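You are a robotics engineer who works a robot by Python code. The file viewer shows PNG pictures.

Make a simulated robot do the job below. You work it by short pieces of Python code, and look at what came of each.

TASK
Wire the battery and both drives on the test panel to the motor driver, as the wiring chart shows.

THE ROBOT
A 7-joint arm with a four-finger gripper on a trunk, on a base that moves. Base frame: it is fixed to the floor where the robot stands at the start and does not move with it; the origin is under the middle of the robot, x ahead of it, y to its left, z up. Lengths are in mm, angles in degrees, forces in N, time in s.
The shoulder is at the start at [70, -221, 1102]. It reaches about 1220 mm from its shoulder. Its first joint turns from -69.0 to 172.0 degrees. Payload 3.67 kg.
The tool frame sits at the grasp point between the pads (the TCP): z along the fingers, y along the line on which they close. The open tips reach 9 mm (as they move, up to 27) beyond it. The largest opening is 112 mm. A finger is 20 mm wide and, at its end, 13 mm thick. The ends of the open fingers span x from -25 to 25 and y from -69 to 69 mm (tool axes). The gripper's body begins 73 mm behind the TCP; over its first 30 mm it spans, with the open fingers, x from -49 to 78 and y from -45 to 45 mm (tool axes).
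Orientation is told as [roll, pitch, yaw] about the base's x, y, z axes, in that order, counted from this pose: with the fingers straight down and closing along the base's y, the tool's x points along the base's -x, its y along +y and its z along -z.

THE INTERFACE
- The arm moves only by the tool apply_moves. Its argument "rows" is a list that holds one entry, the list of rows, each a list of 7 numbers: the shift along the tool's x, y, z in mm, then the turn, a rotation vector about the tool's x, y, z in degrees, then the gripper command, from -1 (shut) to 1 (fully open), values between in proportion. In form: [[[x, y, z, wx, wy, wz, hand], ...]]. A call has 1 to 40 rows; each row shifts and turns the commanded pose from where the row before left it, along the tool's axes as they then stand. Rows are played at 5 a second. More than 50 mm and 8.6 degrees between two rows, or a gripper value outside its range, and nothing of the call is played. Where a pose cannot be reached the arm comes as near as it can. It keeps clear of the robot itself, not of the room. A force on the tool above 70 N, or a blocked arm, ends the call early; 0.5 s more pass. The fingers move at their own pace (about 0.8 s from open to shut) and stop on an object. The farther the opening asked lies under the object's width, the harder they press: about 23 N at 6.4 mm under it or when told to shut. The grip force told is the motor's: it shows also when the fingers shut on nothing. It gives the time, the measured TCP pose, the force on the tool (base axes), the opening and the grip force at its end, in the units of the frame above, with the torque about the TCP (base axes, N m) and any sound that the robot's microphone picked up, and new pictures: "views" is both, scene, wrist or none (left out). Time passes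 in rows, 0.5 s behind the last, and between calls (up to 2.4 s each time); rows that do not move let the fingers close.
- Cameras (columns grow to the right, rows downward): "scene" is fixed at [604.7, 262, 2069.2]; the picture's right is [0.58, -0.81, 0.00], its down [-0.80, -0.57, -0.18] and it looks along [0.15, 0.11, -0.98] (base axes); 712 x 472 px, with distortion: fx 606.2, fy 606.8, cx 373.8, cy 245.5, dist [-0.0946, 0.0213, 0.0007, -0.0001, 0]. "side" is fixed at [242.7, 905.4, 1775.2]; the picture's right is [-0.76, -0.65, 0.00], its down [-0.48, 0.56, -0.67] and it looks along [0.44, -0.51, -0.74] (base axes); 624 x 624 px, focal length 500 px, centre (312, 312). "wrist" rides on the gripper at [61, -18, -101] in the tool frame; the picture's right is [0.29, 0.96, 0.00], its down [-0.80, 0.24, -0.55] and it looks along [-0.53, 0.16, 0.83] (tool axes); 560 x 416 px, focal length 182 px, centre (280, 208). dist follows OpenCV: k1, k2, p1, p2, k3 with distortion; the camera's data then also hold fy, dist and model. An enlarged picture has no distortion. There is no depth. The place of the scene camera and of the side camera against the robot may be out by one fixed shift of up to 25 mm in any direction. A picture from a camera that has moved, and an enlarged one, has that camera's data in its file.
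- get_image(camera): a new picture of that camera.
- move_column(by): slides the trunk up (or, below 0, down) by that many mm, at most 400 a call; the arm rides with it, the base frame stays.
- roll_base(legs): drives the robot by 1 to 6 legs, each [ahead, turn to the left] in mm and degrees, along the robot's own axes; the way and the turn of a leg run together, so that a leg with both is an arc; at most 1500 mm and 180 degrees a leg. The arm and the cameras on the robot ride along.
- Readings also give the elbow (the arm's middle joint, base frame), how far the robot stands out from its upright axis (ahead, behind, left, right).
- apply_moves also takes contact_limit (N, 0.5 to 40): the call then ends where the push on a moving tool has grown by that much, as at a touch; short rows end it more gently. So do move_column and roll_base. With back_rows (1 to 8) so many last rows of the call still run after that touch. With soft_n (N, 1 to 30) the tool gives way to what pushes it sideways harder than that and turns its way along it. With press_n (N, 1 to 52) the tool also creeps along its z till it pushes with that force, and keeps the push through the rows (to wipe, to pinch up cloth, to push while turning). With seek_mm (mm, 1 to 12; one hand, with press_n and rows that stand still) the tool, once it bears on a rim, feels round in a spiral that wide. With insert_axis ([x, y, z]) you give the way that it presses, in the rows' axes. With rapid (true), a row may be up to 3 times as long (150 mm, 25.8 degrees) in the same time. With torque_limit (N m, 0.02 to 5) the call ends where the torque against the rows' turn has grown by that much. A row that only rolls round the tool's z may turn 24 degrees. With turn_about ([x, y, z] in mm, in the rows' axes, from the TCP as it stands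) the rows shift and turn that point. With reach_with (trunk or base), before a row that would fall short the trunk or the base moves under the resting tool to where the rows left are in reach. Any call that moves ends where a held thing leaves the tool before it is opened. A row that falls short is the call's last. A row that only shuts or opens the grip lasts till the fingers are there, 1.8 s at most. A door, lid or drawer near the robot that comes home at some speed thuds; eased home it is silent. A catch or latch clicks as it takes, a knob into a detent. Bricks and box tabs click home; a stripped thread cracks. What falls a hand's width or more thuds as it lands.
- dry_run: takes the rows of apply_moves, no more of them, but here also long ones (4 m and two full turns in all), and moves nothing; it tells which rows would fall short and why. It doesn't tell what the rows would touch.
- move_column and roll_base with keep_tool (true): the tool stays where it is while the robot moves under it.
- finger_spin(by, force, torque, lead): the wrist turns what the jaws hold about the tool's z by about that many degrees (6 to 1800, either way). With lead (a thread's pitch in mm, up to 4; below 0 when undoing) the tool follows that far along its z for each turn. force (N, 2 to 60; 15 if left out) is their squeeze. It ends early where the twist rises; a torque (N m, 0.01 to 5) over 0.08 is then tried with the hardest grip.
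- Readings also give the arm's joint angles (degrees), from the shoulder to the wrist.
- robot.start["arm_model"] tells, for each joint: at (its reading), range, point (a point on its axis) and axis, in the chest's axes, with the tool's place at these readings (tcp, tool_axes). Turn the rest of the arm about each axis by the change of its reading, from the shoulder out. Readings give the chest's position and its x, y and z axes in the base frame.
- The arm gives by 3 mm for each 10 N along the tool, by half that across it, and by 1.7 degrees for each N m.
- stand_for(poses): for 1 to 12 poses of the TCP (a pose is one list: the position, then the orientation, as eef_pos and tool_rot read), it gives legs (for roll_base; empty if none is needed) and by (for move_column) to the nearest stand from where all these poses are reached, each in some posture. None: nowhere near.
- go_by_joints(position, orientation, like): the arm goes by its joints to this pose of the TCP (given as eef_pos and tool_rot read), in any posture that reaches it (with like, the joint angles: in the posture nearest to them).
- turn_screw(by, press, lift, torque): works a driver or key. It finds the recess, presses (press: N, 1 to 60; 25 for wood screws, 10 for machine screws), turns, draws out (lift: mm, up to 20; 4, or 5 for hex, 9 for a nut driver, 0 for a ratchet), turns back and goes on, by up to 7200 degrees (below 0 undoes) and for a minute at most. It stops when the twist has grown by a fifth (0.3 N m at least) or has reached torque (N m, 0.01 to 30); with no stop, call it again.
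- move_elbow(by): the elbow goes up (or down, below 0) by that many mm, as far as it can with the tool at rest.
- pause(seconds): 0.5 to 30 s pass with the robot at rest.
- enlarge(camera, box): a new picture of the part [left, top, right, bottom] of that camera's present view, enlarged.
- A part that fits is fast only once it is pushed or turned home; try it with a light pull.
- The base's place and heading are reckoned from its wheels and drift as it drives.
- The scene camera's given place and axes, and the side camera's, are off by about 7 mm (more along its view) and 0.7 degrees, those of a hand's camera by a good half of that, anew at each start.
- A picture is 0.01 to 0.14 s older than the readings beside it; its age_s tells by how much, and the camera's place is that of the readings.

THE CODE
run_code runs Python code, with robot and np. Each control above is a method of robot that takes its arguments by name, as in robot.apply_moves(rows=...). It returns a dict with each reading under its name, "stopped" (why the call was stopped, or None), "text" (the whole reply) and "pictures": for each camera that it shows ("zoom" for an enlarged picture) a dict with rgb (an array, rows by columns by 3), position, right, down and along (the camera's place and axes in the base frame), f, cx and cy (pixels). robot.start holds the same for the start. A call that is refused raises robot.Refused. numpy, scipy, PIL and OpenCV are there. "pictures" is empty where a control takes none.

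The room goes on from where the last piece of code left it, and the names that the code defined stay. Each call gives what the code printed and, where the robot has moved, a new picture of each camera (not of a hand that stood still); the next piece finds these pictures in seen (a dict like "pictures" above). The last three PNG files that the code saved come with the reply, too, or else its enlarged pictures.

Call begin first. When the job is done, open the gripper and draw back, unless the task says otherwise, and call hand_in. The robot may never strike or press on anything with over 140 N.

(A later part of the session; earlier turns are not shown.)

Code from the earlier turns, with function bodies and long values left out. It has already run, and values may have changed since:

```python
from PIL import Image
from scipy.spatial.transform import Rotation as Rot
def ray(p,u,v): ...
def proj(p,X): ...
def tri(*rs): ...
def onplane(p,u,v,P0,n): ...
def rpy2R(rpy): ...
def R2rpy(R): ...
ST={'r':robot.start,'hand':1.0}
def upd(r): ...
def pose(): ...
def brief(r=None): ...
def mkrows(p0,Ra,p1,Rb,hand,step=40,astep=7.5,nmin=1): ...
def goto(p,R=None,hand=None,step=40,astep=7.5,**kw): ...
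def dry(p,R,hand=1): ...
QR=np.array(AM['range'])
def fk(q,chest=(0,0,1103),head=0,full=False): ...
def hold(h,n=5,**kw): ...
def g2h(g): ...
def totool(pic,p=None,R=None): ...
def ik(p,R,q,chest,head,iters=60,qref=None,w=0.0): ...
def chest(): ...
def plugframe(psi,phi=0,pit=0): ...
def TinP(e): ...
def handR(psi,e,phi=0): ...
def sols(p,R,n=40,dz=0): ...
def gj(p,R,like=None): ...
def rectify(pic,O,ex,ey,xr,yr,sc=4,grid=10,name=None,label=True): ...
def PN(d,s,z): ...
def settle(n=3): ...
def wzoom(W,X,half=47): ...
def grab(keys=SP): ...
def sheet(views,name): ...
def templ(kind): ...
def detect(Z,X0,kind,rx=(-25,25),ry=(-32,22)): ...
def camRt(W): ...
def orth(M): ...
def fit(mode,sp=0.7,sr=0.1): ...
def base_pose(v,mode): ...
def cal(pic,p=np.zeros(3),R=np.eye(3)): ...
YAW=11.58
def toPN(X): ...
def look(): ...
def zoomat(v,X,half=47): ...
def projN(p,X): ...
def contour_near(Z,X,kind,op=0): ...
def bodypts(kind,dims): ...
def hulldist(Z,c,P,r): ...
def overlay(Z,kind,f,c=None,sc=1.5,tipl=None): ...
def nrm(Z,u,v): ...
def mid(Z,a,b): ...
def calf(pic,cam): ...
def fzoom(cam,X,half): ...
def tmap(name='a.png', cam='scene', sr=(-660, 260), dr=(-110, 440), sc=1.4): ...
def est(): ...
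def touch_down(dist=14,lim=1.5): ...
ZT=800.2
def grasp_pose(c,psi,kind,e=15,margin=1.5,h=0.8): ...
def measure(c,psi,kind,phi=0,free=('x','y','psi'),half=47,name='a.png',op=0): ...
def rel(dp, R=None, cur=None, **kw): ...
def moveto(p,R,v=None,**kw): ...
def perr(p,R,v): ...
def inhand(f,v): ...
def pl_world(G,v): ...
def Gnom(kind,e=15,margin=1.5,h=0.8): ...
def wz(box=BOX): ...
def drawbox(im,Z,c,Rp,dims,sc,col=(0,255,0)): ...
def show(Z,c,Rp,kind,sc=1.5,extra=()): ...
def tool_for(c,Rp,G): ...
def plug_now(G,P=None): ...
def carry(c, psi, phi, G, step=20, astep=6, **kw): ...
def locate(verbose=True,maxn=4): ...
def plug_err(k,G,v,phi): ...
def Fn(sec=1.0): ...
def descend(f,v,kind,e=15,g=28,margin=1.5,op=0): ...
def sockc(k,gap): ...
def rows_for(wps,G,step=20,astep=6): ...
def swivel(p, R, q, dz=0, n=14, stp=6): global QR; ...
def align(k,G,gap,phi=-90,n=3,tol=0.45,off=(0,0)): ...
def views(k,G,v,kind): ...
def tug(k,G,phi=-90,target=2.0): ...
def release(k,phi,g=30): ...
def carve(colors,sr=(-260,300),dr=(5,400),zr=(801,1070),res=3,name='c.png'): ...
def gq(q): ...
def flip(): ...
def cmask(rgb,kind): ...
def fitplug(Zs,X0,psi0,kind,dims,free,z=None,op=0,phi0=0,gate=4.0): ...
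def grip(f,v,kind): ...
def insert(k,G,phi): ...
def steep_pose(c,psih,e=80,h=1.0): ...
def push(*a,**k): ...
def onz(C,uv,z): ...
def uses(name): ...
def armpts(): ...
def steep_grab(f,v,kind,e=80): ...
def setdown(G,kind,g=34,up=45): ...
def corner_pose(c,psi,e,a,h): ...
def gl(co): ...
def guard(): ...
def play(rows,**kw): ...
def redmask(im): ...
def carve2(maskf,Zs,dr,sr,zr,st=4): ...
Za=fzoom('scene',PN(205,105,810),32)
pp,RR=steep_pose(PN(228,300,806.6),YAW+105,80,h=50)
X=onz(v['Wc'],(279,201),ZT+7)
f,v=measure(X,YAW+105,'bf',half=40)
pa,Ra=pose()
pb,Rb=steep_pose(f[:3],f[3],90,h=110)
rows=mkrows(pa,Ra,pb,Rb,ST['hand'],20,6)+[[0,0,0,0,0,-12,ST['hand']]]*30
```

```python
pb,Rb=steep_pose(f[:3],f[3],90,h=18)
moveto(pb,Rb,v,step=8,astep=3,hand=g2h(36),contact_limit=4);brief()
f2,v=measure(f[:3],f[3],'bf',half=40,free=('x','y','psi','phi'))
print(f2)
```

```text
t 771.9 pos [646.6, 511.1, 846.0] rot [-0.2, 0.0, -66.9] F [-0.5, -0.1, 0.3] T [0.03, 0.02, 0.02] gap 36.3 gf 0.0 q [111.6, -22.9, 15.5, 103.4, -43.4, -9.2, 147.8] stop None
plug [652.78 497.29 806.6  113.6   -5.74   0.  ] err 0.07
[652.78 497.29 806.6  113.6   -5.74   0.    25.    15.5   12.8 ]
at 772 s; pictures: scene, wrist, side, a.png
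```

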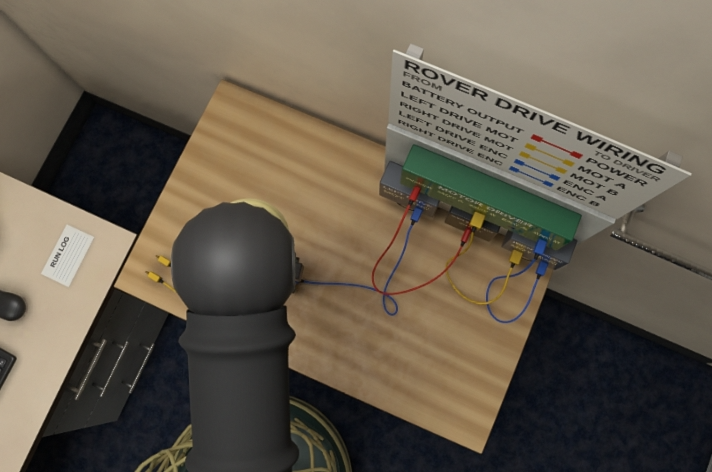

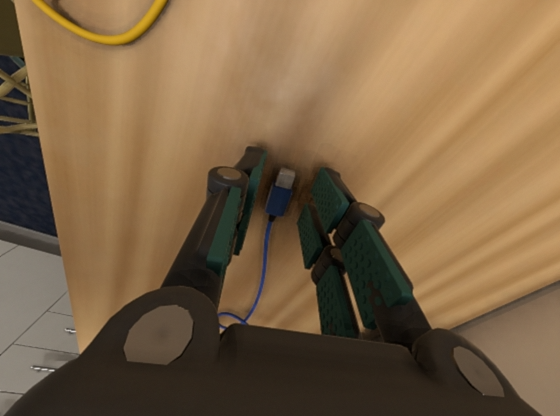

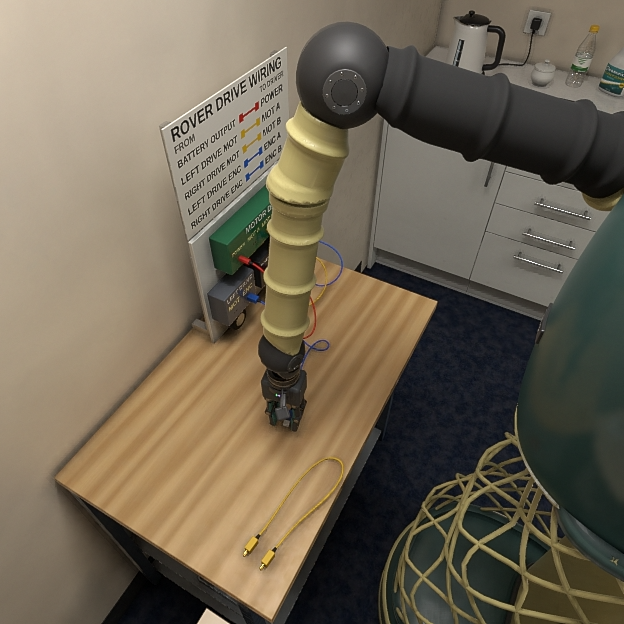

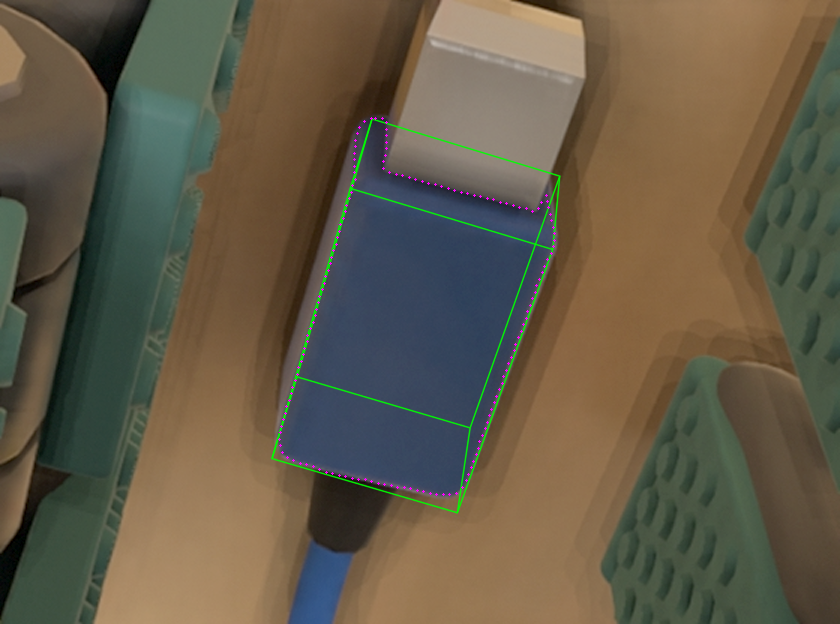

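```python
f=f2.copy();f[4]=0
pb,Rb=steep_pose(f[:3],f[3],90,h=1.8)
moveto(pb,Rb,v,step=3,contact_limit=3)
v=look();print(perr(pb,Rb,v))
G=grip(f,v,'bf')
rel([0,0,20],step=5)
Image.fromarray(robot.enlarge(camera='wrist',box=[220,150,350,260])['pictures']['zoom']['rgb']).save('a.png')
c,Rp=plug_now(G)
rel(PN(235,320,ZT+90)-c,step=10,contact_limit=3);brief()
print(ST['r']["joints allow a turn about the tool's z of"])
```

```text
(array([-0.69, -0.72, -0.41]), array([ 0.43,  0.13, -0.05]))
t 776.5 pos [648.0, 512.1, 828.3] rot [-0.1, -0.4, -66.3] F [-0.1, -0.3, 1.0] T [-0.02, 0.01, -0.04] gap 15.8 gf 22.5 q [109.8, -23.5, 14.6, 102.2, -46.7, -9.1, 150.7] stop None
t 780.8 pos [628.1, 532.6, 911.3] rot [-0.2, -0.5, -66.3] F [-1.4, 0.0, 0.8] T [0.0, 0.0, -0.02] gap 15.8 gf 23.0 q [118.9, -22.1, 21.5, 107.8, -44.9, -13.1, 151.0] stop None
[10.0, -340.0]
at 781 s; pictures: scene, wrist, side, a.png
```

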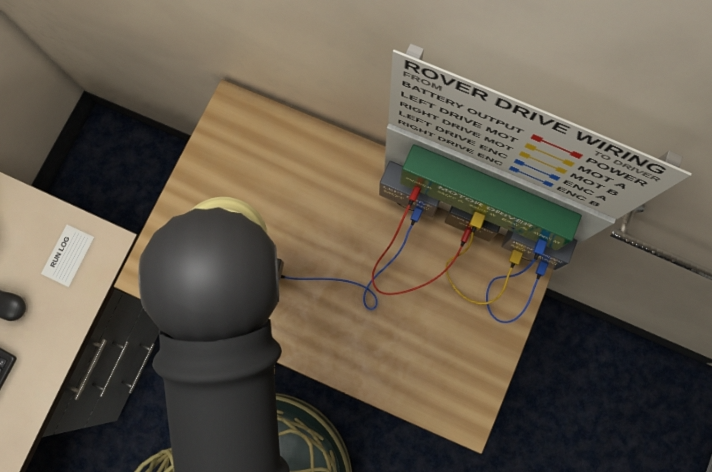

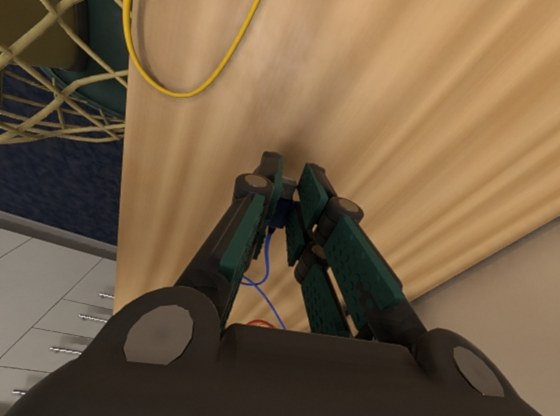

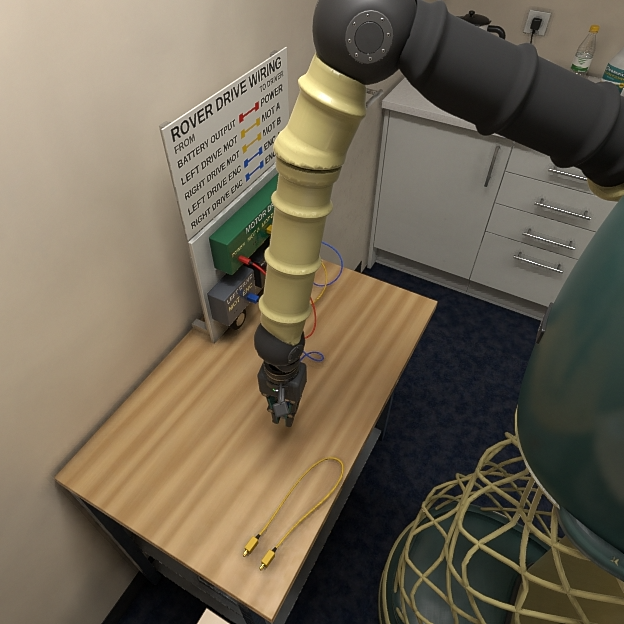

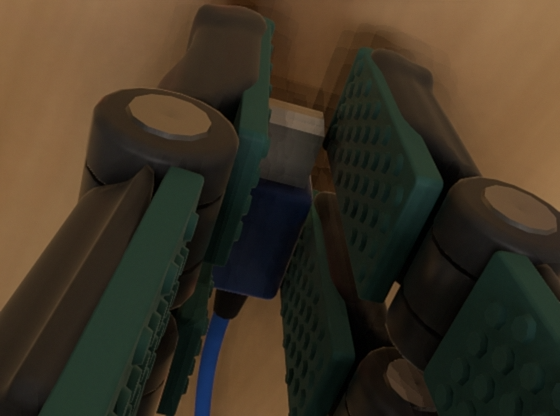

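```python
c,Rp=plug_now(G)
rel(PN(225,285,ZT+175)-c,step=10,contact_limit=3);brief()
print(ST['r']["joints allow a turn about the tool's z of"])
def spin(deg,step=10):
    n=int(np.ceil(abs(deg)/step));a=np.radians(deg/n);o=np.array([G[0][0],0,0])
    Rz=Rot.from_rotvec([0,0,a]).as_matrix();d=o-Rz@o
    return play([[*map(float,d),0,0,deg/n,-1]]*n,contact_limit=3)
spin(-100,8);brief()
Z=fzoom('side',PN(200,230,880),100);Image.fromarray(Z['rgb']).save('a.png')
spin(-80,8);brief()
Z=fzoom('side',PN(200,230,880),100);Image.fromarray(Z['rgb']).save('b.png')
```

```text
t 785.0 pos [644.5, 501.8, 996.5] rot [0.0, -0.6, -66.4] F [-0.6, -0.5, 0.7] T [0.02, -0.02, 0.02] gap 15.8 gf 22.6 q [126.5, -13.6, 25.6, 113.5, -46.1, -18.6, 148.1] stop None
[40.0, -340.0]
t 788.1 pos [638.5, 479.5, 998.1] rot [-0.3, 0.1, 33.8] F [-0.1, 0.1, -0.5] T [0.0, 0.03, -0.01] gap 15.8 gf 22.6 q [119.6, 0.8, 34.7, 116.2, -75.6, -31.4, 68.9] stop None
t 790.6 pos [656.6, 474.7, 996.2] rot [0.1, 0.2, 113.5] F [0.2, -0.1, -0.3] T [0.04, -0.02, 0.0] gap 16.3 gf 22.9 q [114.3, 8.1, 40.3, 114.6, -81.2, -40.2, -11.0] stop None
at 791 s; pictures: scene, wrist, side, a.png, b.png
```

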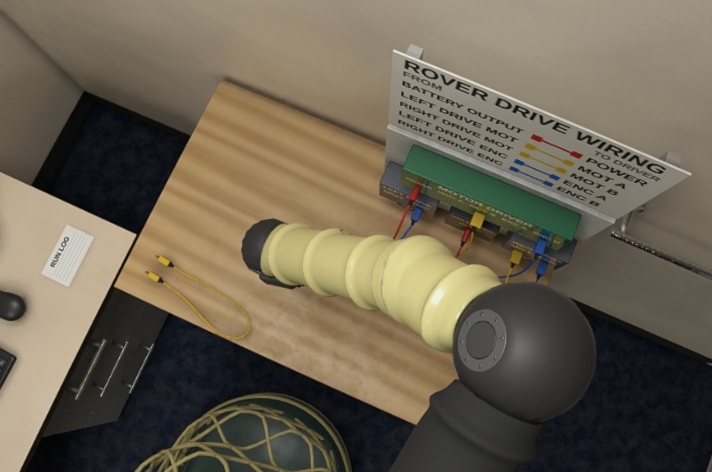

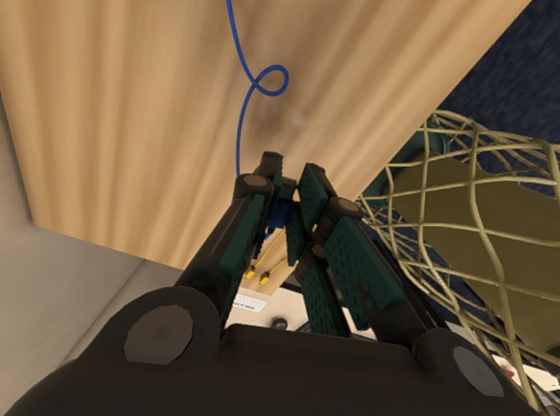

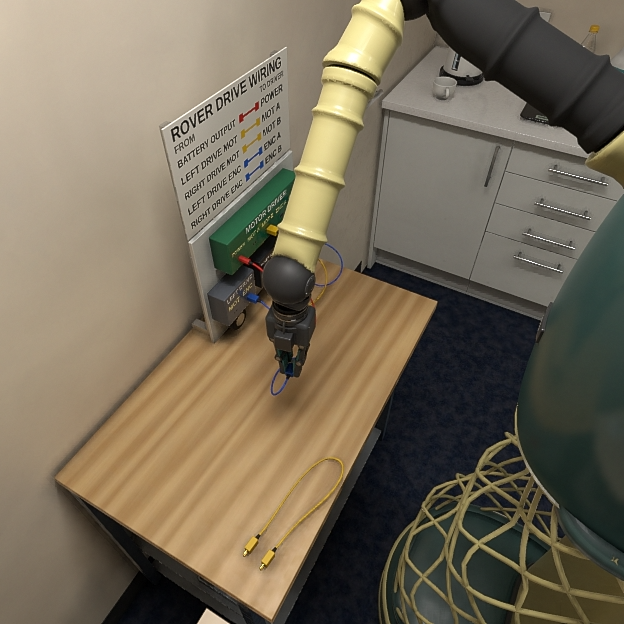

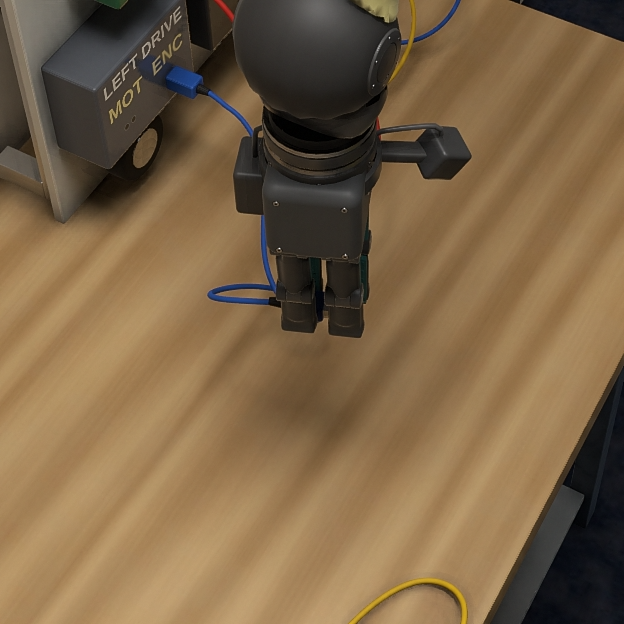

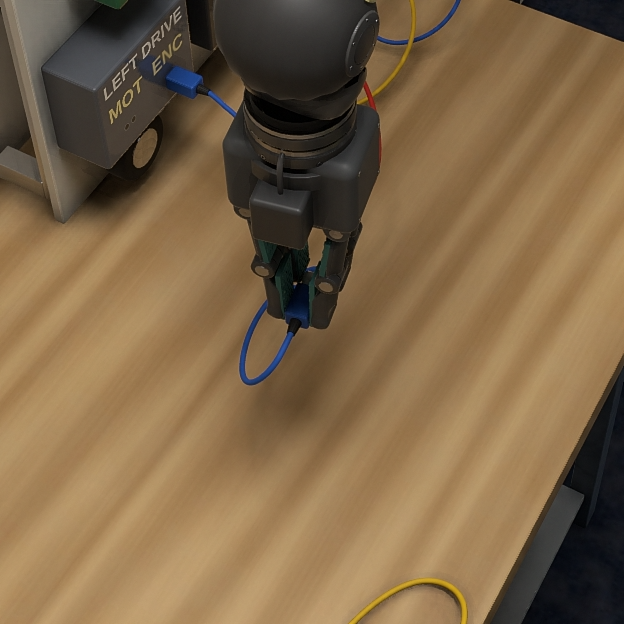

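```python
spin(-80,8);brief()
Z=fzoom('side',PN(200,230,880),100);Image.fromarray(Z['rgb']).save('a.png')
print(ST['r']["joints allow a turn about the tool's z of"])
spin(-70,8);brief()
print(ST['r']["joints allow a turn about the tool's z of"])
Z=fzoom('side',PN(200,230,880),100);Image.fromarray(Z['rgb']).save('b.png')
```

```text
t 793.1 pos [666.8, 490.3, 997.2] rot [0.2, 0.1, -166.5] F [0.4, -0.2, -1.2] T [0.04, 0.01, 0.01] gap 16.3 gf 23.0 q [110.4, 10.8, 45.3, 112.2, -83.4, -46.0, -91.7] stop None
[310.0, -80.0]
t 795.4 pos [652.3, 502.4, 997.0] rot [0.0, 0.0, -96.5] F [0.2, -0.7, -0.2] T [0.0, -0.01, 0.01] gap 16.3 gf 23.2 q [108.2, 11.2, 48.4, 112.6, -85.7, -49.0, -159.3] stop None
[360.0, -10.0]
at 795 s; pictures: scene, wrist, side, a.png, b.png
```

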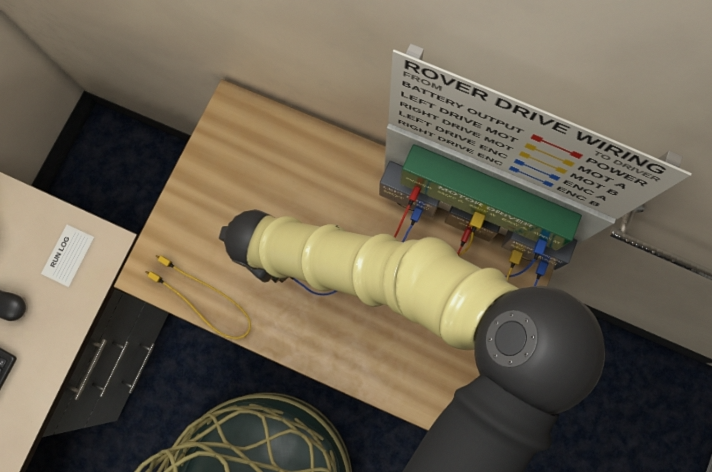

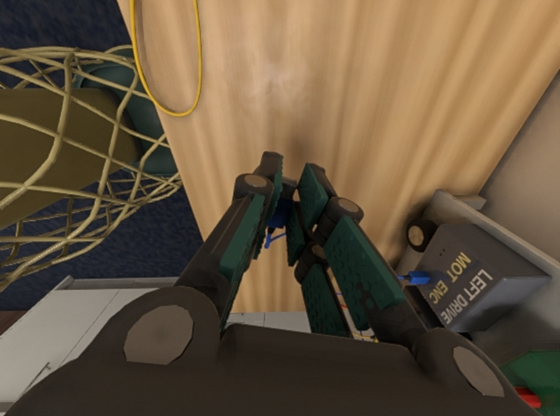

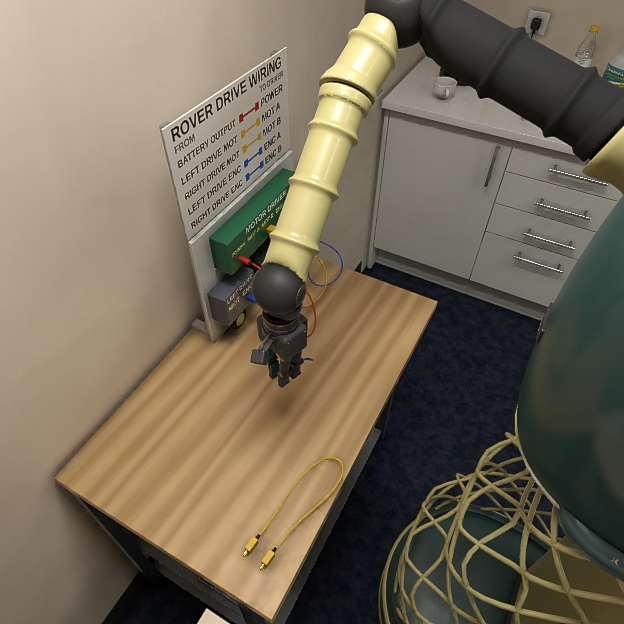

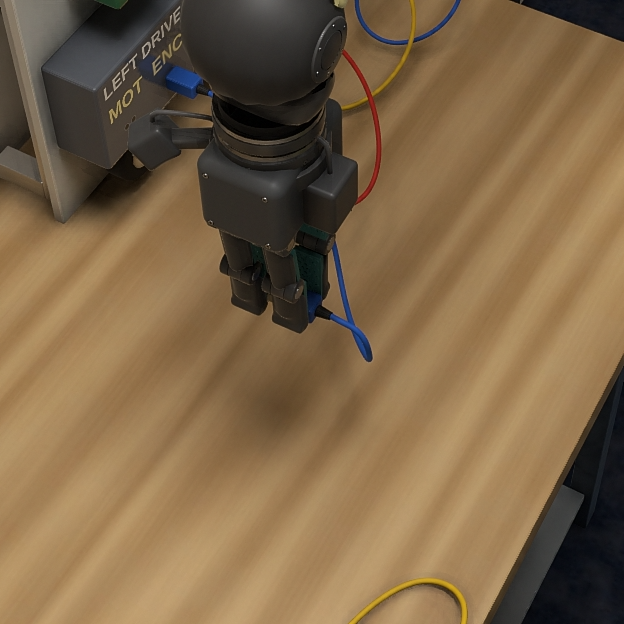

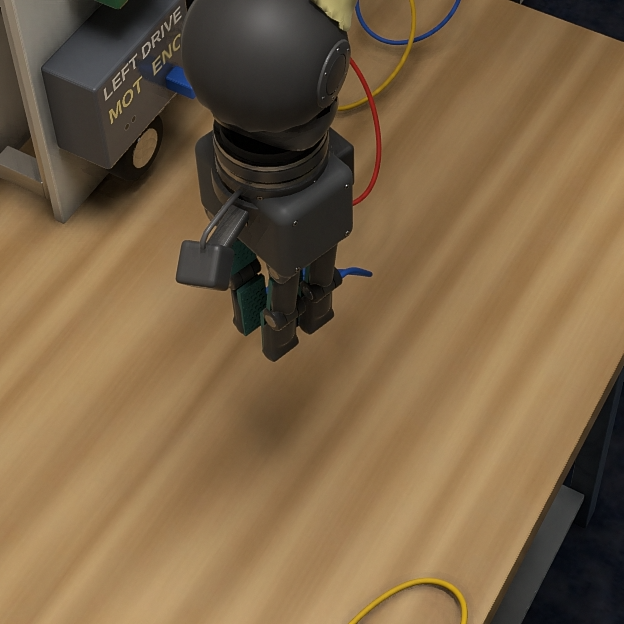

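```python
rows=rows_for([(PN(215,380,ZT+70),YAW+74,0),(PN(205,425,ZT+14),YAW+76,0)],G,step=10,astep=4)
t=robot.dry_run(rows=[rows])['text'];print(t[:300])
if 'every row' in t:
    play(rows,contact_limit=3);brief();armpts()
Z=fzoom('side',PN(180,280,830),130);Image.fromarray(Z['rgb']).save('a.png')
```

```text
every row is in reach
t 804.5 pos [644.0, 644.1, 836.7] rot [0.4, -0.6, -92.5] F [-0.1, 0.4, 0.1] T [0.0, -0.01, -0.02] gap 16.3 gf 23.4 q [91.8, -5.8, 46.9, 89.3, -87.2, -47.4, -163.0] stop None
elbow [ 222.   90. 1386.] wrist [ 202.  443. 1058.] tcp [201. 440. 837.]
at 804 s; pictures: scene, wrist, side, a.png
```

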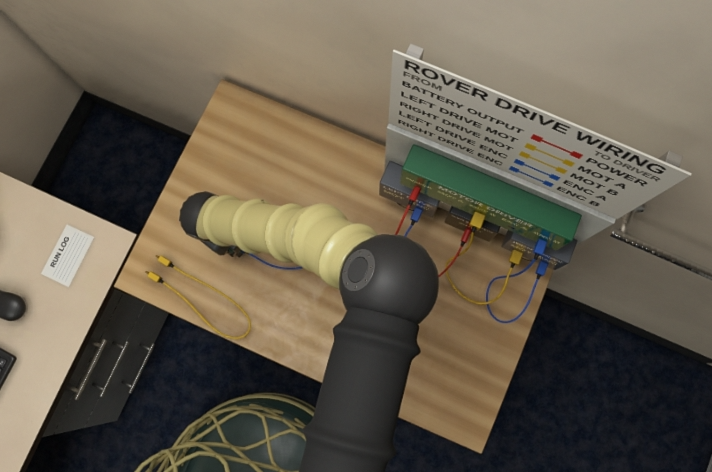

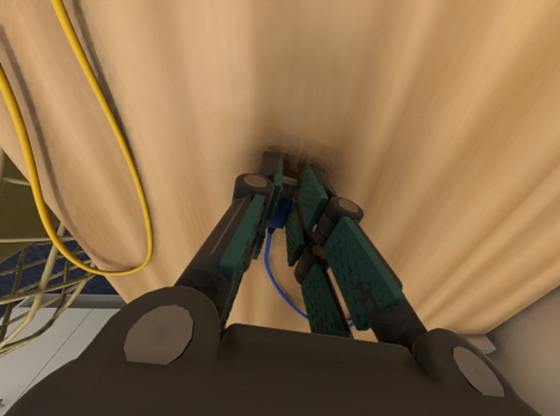

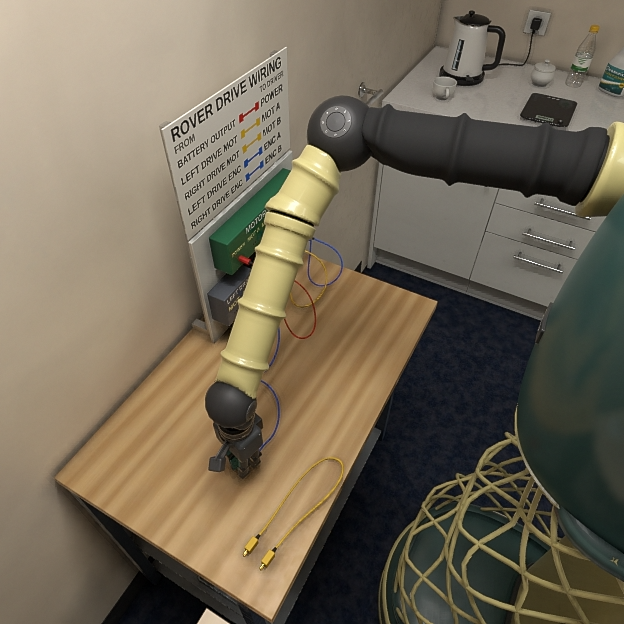

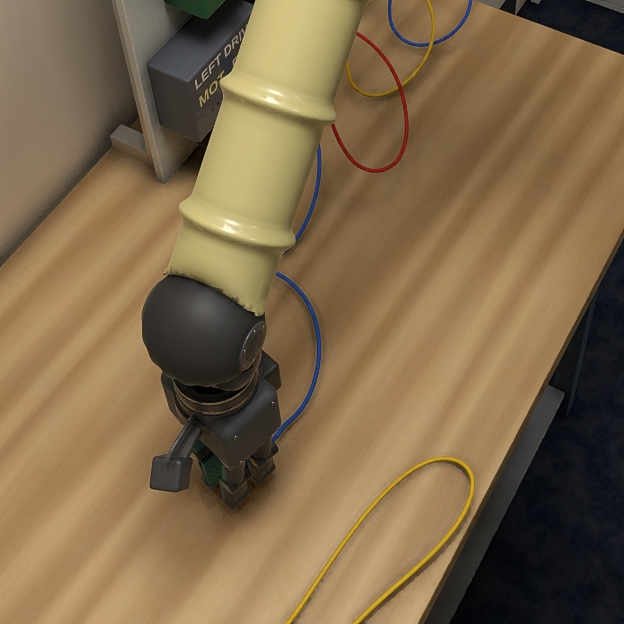

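```python
rows=rows_for([(PN(205,460,ZT+13),YAW+78,0)],G,step=6,astep=4)
play(rows,contact_limit=3)
CB=setdown(G,'bf',g=40,up=70);brief()
Z=fzoom('side',PN(180,300,830),130);Image.fromarray(Z['rgb']).save('a.png')
Image.fromarray(robot.enlarge(camera='wrist',box=[180,140,420,350])['pictures']['zoom']['rgb']).save('b.png')
```

```text
set at [205.07 461.2  808.55]
t 810.2 pos [635.5, 680.0, 900.1] rot [-0.1, -0.3, -90.2] F [-0.3, 0.1, 0.0] T [0.02, 0.01, 0.01] gap 40.3 gf 0.0 q [95.3, -6.6, 51.7, 90.0, -82.9, -51.5, -166.5] stop None
at 810 s; pictures: scene, wrist, side, a.png, b.png
```

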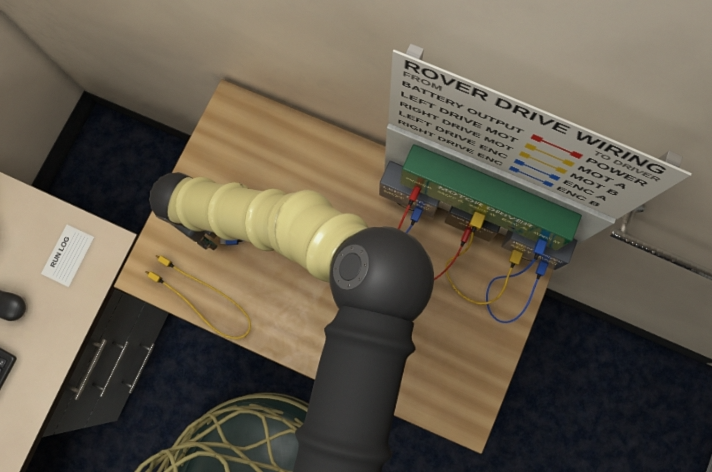

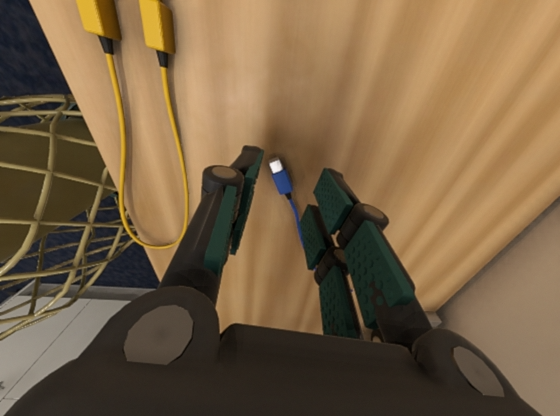

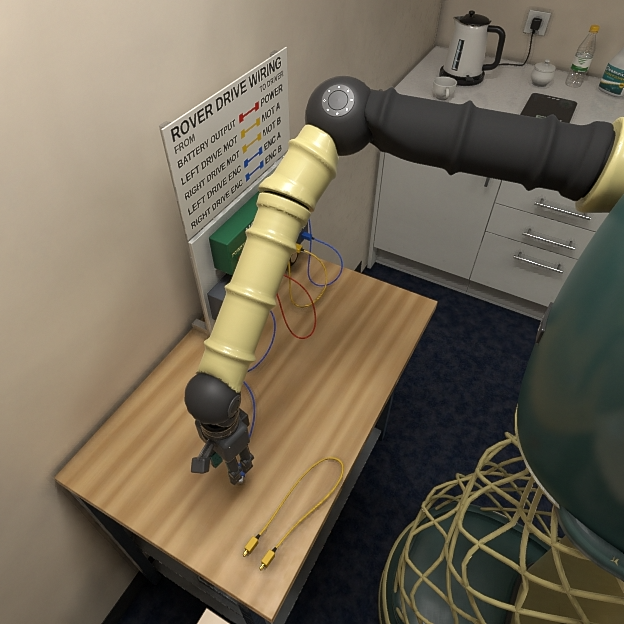

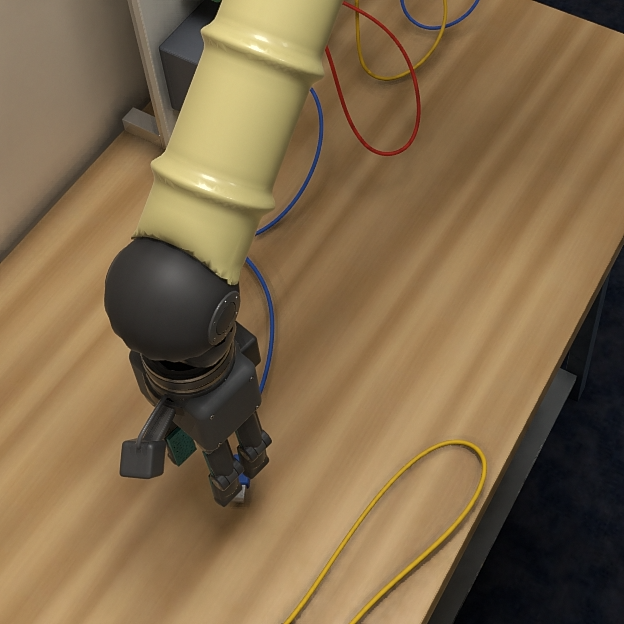

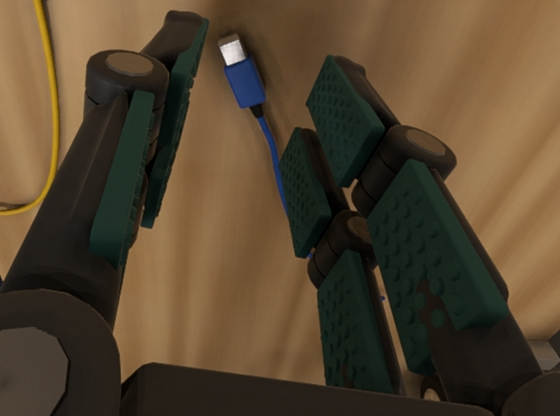

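```python
rel([0,0,30],step=15)
print(ST['r']["joints allow a turn about the tool's z of"])
rows=[[0,0,0,0,0,325/17,ST['hand']]]*17
print(robot.dry_run(rows=[rows])['text'][:200])
play(rows);brief();armpts()
print(ST['r']["joints allow a turn about the tool's z of"])
Z=fzoom('side',PN(180,300,830),130);Image.fromarray(Z['rgb']).save('a.png')
Image.fromarray(robot.enlarge(camera='wrist',box=[180,140,420,350])['pictures']['zoom']['rgb']).save('b.png')
```

```text
[350.0, 0.0]
every row is in reach
t 814.9 pos [634.2, 678.4, 930.9] rot [-0.4, -0.1, -55.2] F [0.5, -0.1, -0.1] T [0.02, -0.01, 0.0] gap 40.3 gf 0.0 q [109.7, -17.0, 38.5, 92.1, -59.6, -36.2, 150.2] stop None
elbow [ 265.  186. 1532.] wrist [ 201.  477. 1154.] tcp [202. 476. 932.]
[30.0, -330.0]
at 815 s; pictures: scene, wrist, side, a.png, b.png
```

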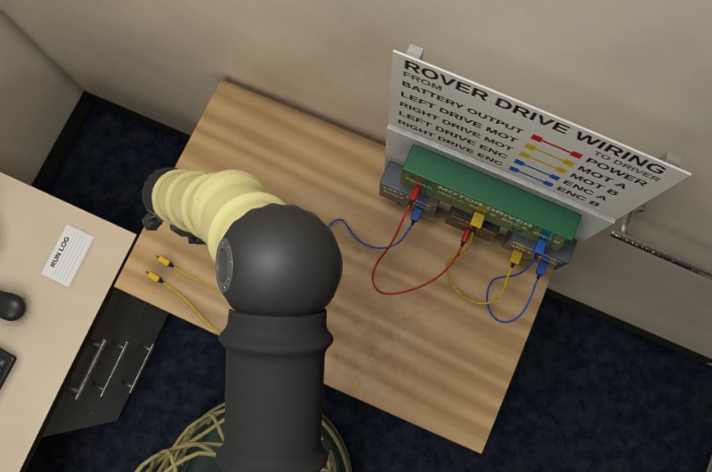

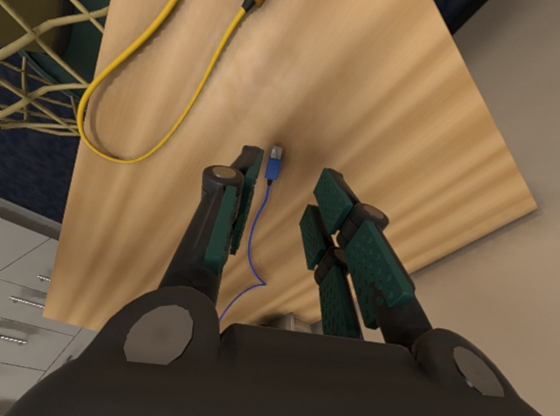

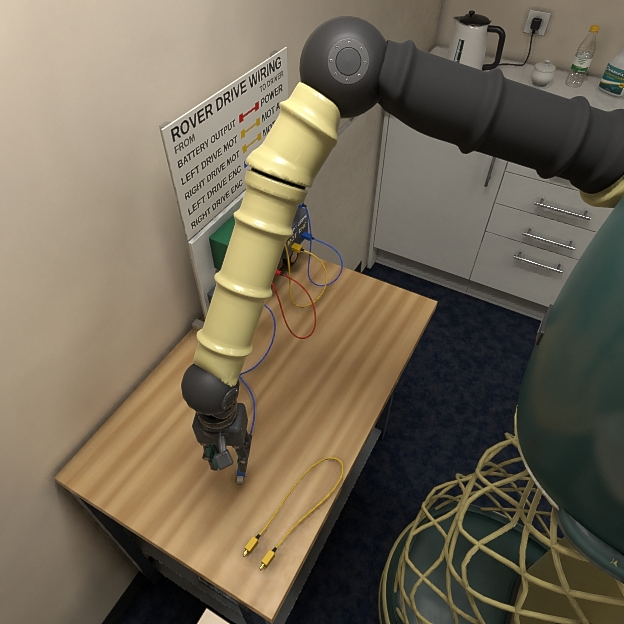

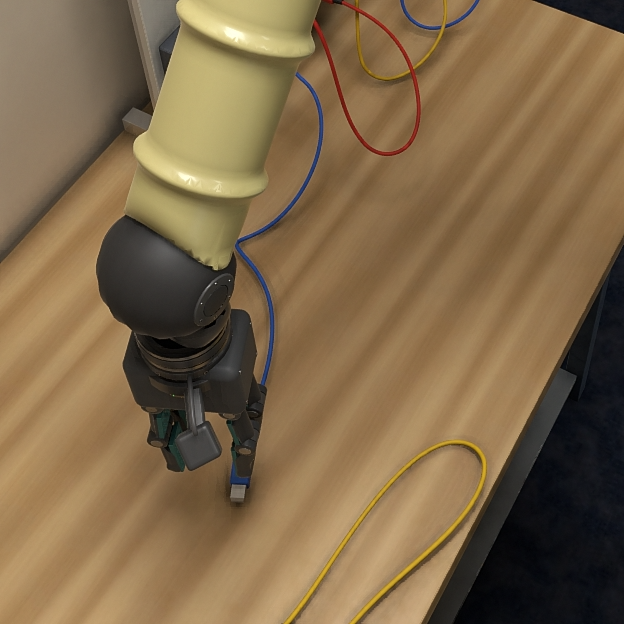

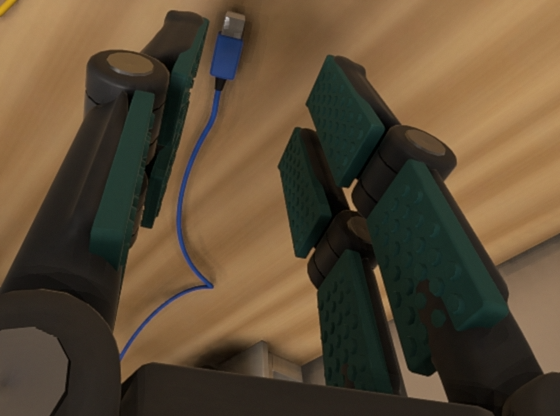

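```python
v=look()
X=onz(v['Wc'],(273,169),ZT+7);print(toPN(X));X[2]=806.6
def bluemask(im):
    im=im.astype(float);return (im[...,2]>1.5*im[...,0])&(im[...,2]>1.2*im[...,1])&(im[...,2]>60)
Za=fzoom('scene',PN(130,280,830),120);Zb=fzoom('side',PN(130,280,830),120)
BP=carve2(bluemask,[v['Wc'],Zb],(20,260),(100,480),(800,930),4)
for s_ in range(100,480,20):
    m_=BP[(BP[:,1]>=s_)&(BP[:,1]<s_+20)]
    if len(m_): print(m_.mean(0).round(),m_.std(0).round())
pb,Rb=steep_pose(X,YAW+113,85,h=30)
moveto(pb,Rb,v,step=12,astep=3,contact_limit=4);brief()
f2,v=measure(X,YAW+113,'bf',half=40,free=('x','y','psi','phi'))
print(toPN(f2[:3]),f2[3]-YAW)
```

```text
[197.76 450.38 807.2 ]
[ 63. 250. 804.] [3. 4. 4.]
[ 75. 269. 817.] [6. 5. 6.]
[ 87. 281. 828.] [3. 2. 3.]
[169. 371. 807.] [3. 4. 6.]
[175. 382. 824.] [3. 3. 6.]
[197. 455. 807.] [7. 2. 7.]
[207. 467. 833.] [ 6.  5. 20.]
t 818.8 pos [634.8, 665.3, 857.6] rot [-0.2, 4.8, -55.3] F [-0.7, -0.6, 0.9] T [0.0, -0.03, -0.01] gap 40.3 gf 0.0 q [102.3, -15.5, 35.0, 89.8, -63.4, -29.5, 149.7] stop None
plug [642.59 655.88 806.6  128.23  -1.62   0.  ] err 0.08
[199.09 451.6  806.6 ] 116.65216259988598
at 819 s; pictures: scene, wrist, side, a.png
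```

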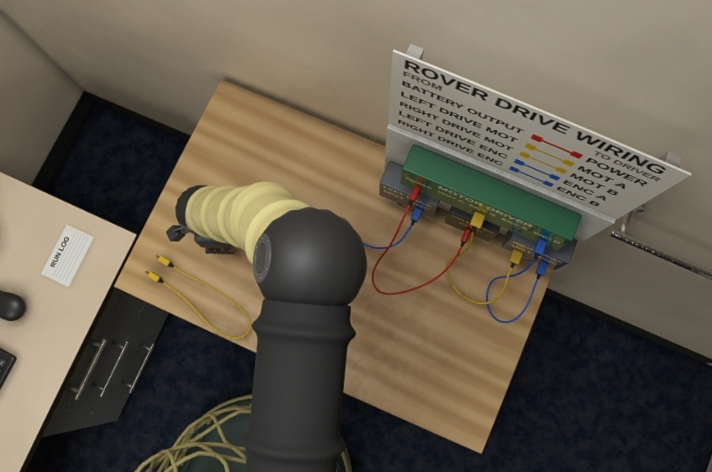

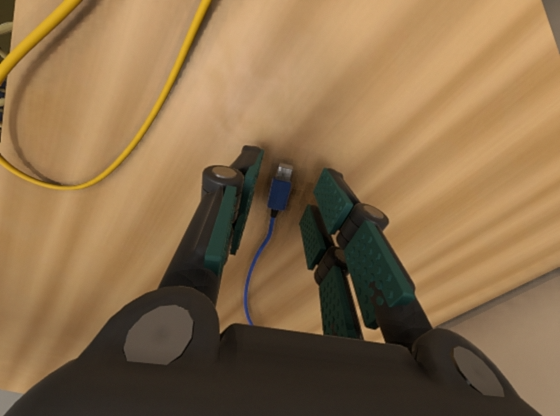

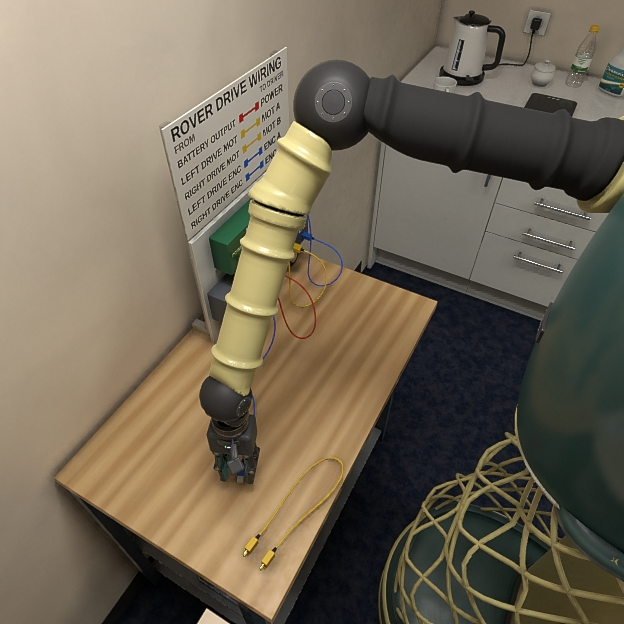

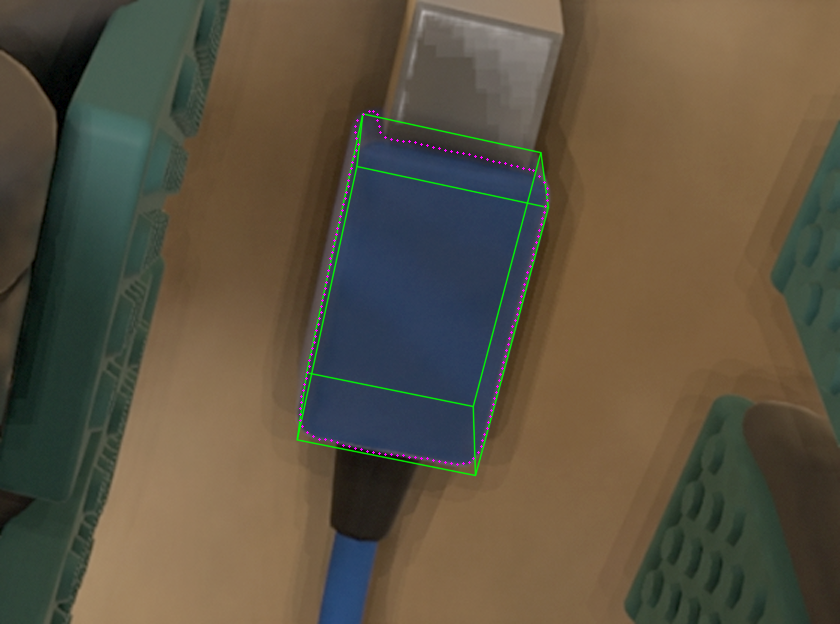

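```python
f=f2.copy();f[4]=0
pb,Rb=steep_pose(f[:3],f[3],90,h=9)
moveto(pb,Rb,v,step=6,astep=2,hand=g2h(34),contact_limit=3)
f,v=measure(f[:3],f[3],'bf',half=40)
pb,Rb=steep_pose(f[:3],f[3],90,h=1.8)
moveto(pb,Rb,v,step=3,contact_limit=3)
v=look();print(perr(pb,Rb,v))
G=grip(f,v,'bf')
rel([0,0,20],step=5)
c,Rp=plug_now(G)
rel(PN(210,330,ZT+185)-c,step=20);brief()
print(ST['r']["joints allow a turn about the tool's z of"])
spin(-100,8);brief()
Z=fzoom('side',PN(200,260,880),100);Image.fromarray(Z['rgb']).save('a.png')
spin(-80,8);brief()
Z=fzoom('side',PN(200,260,880),100);Image.fromarray(Z['rgb']).save('b.png')
print(ST['r']["joints allow a turn about the tool's z of"])
```

```text
plug [643.21 655.3  806.6  128.65   0.     0.  ] err 0.21
(array([-0.81, -0.42,  0.48]), array([-0.08, -0.01,  0.17]))
t 825.5 pos [634.2, 668.3, 830.1] rot [0.0, 0.0, -51.4] F [-0.8, 0.4, -0.9] T [-0.05, 0.0, -0.01] gap 16.1 gf 23.4 q [99.8, -18.0, 34.3, 87.0, -68.1, -33.5, 150.8] stop None
t 829.4 pos [648.3, 546.3, 1010.5] rot [0.0, 0.0, -51.4] F [0.5, -1.5, -1.1] T [0.02, 0.02, -0.04] gap 16.1 gf 22.7 q [119.3, -3.5, 38.3, 109.5, -66.3, -34.3, 148.5] stop None
[50.0, -320.0]
t 832.6 pos [645.3, 524.2, 1008.5] rot [-0.1, -0.1, 48.6] F [-0.1, 0.2, -0.6] T [-0.04, -0.03, -0.03] gap 16.2 gf 22.9 q [112.7, 6.1, 45.5, 112.0, -80.0, -44.3, 55.1] stop None
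t 835.3 pos [665.2, 522.6, 1009.9] rot [-0.2, -0.1, 128.7] F [1.1, -0.3, 0.6] T [-0.01, 0.0, -0.01] gap 16.2 gf 23.0 q [108.6, 10.5, 50.0, 110.1, -82.7, -50.2, -27.2] stop None
[240.0, -140.0]
at 835 s; pictures: scene, wrist, side, a.png, b.png
```

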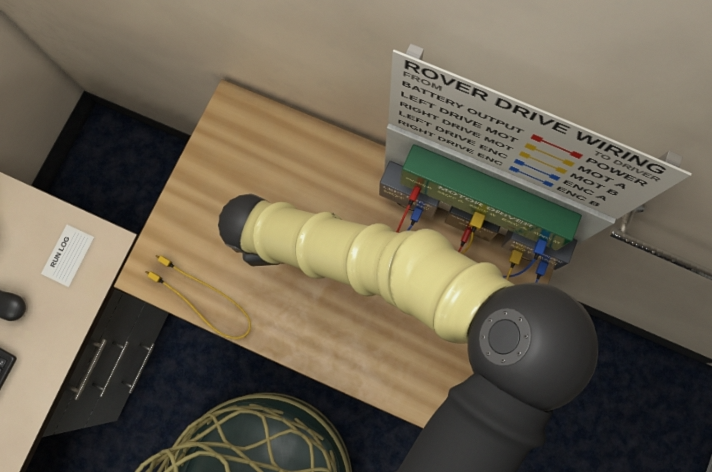

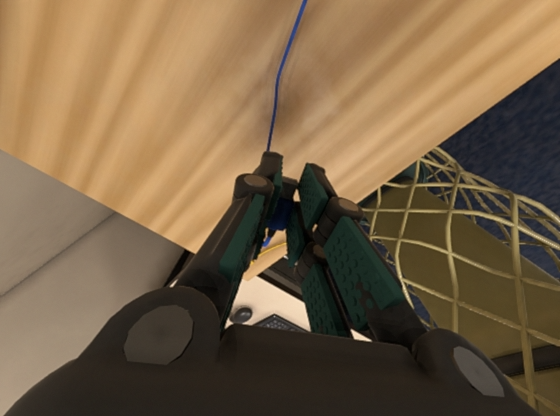

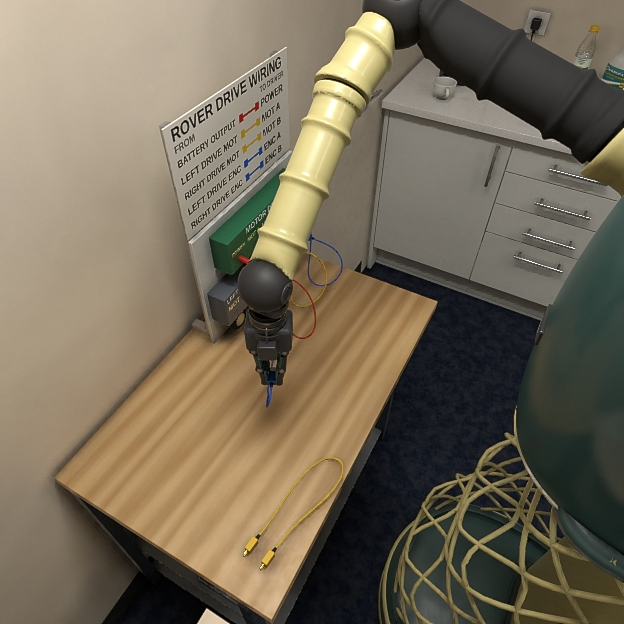

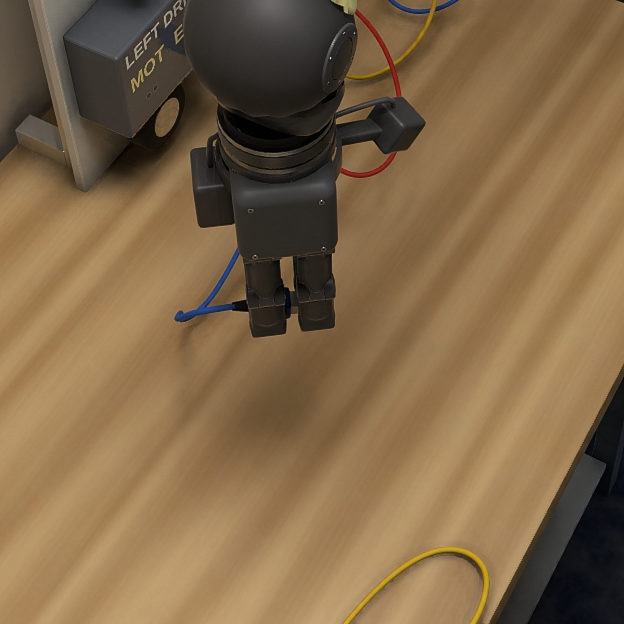

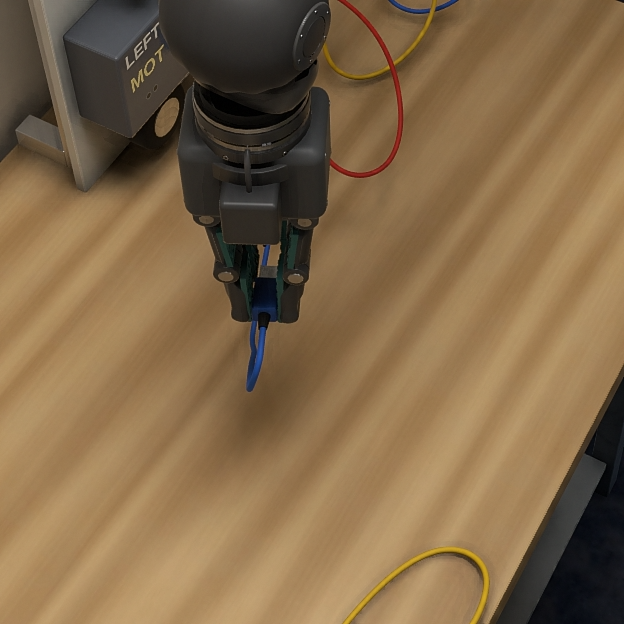

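```python
spin(-135,8);brief()
c,Rp=plug_now(G);psi=np.degrees(np.arctan2(Rp[1,0],Rp[0,0]));print(psi-YAW)
rows=rows_for([(PN(190,400,ZT+70),psi,0),(PN(185,455,ZT+13),psi,0)],G,step=10,astep=4)
t=robot.dry_run(rows=[rows])['text'];print(t[:300])
if 'every row' in t:
    play(rows,contact_limit=3);brief();armpts()
Z=fzoom('side',PN(180,300,830),130);Image.fromarray(Z['rgb']).save('a.png')
```

```text
t 839.2 pos [656.9, 550.7, 1008.5] rot [-0.1, 0.2, -96.5] F [-0.9, 0.3, -0.5] T [0.07, 0.02, -0.02] gap 16.2 gf 22.7 q [103.6, 10.9, 55.9, 108.2, -86.0, -56.1, -160.3] stop None
71.92011614398581
every row is in reach
t 848.4 pos [659.0, 676.9, 832.9] rot [0.3, -0.2, -96.4] F [-0.6, -0.1, -0.6] T [-0.02, 0.0, -0.01] gap 16.1 gf 22.7 q [87.8, -5.1, 52.7, 84.2, -88.7, -53.1, -162.7] stop None
elbow [ 223.   87. 1343.] wrist [ 181.  469. 1054.] tcp [180. 468. 832.]
at 848 s; pictures: scene, wrist, side, a.png
```

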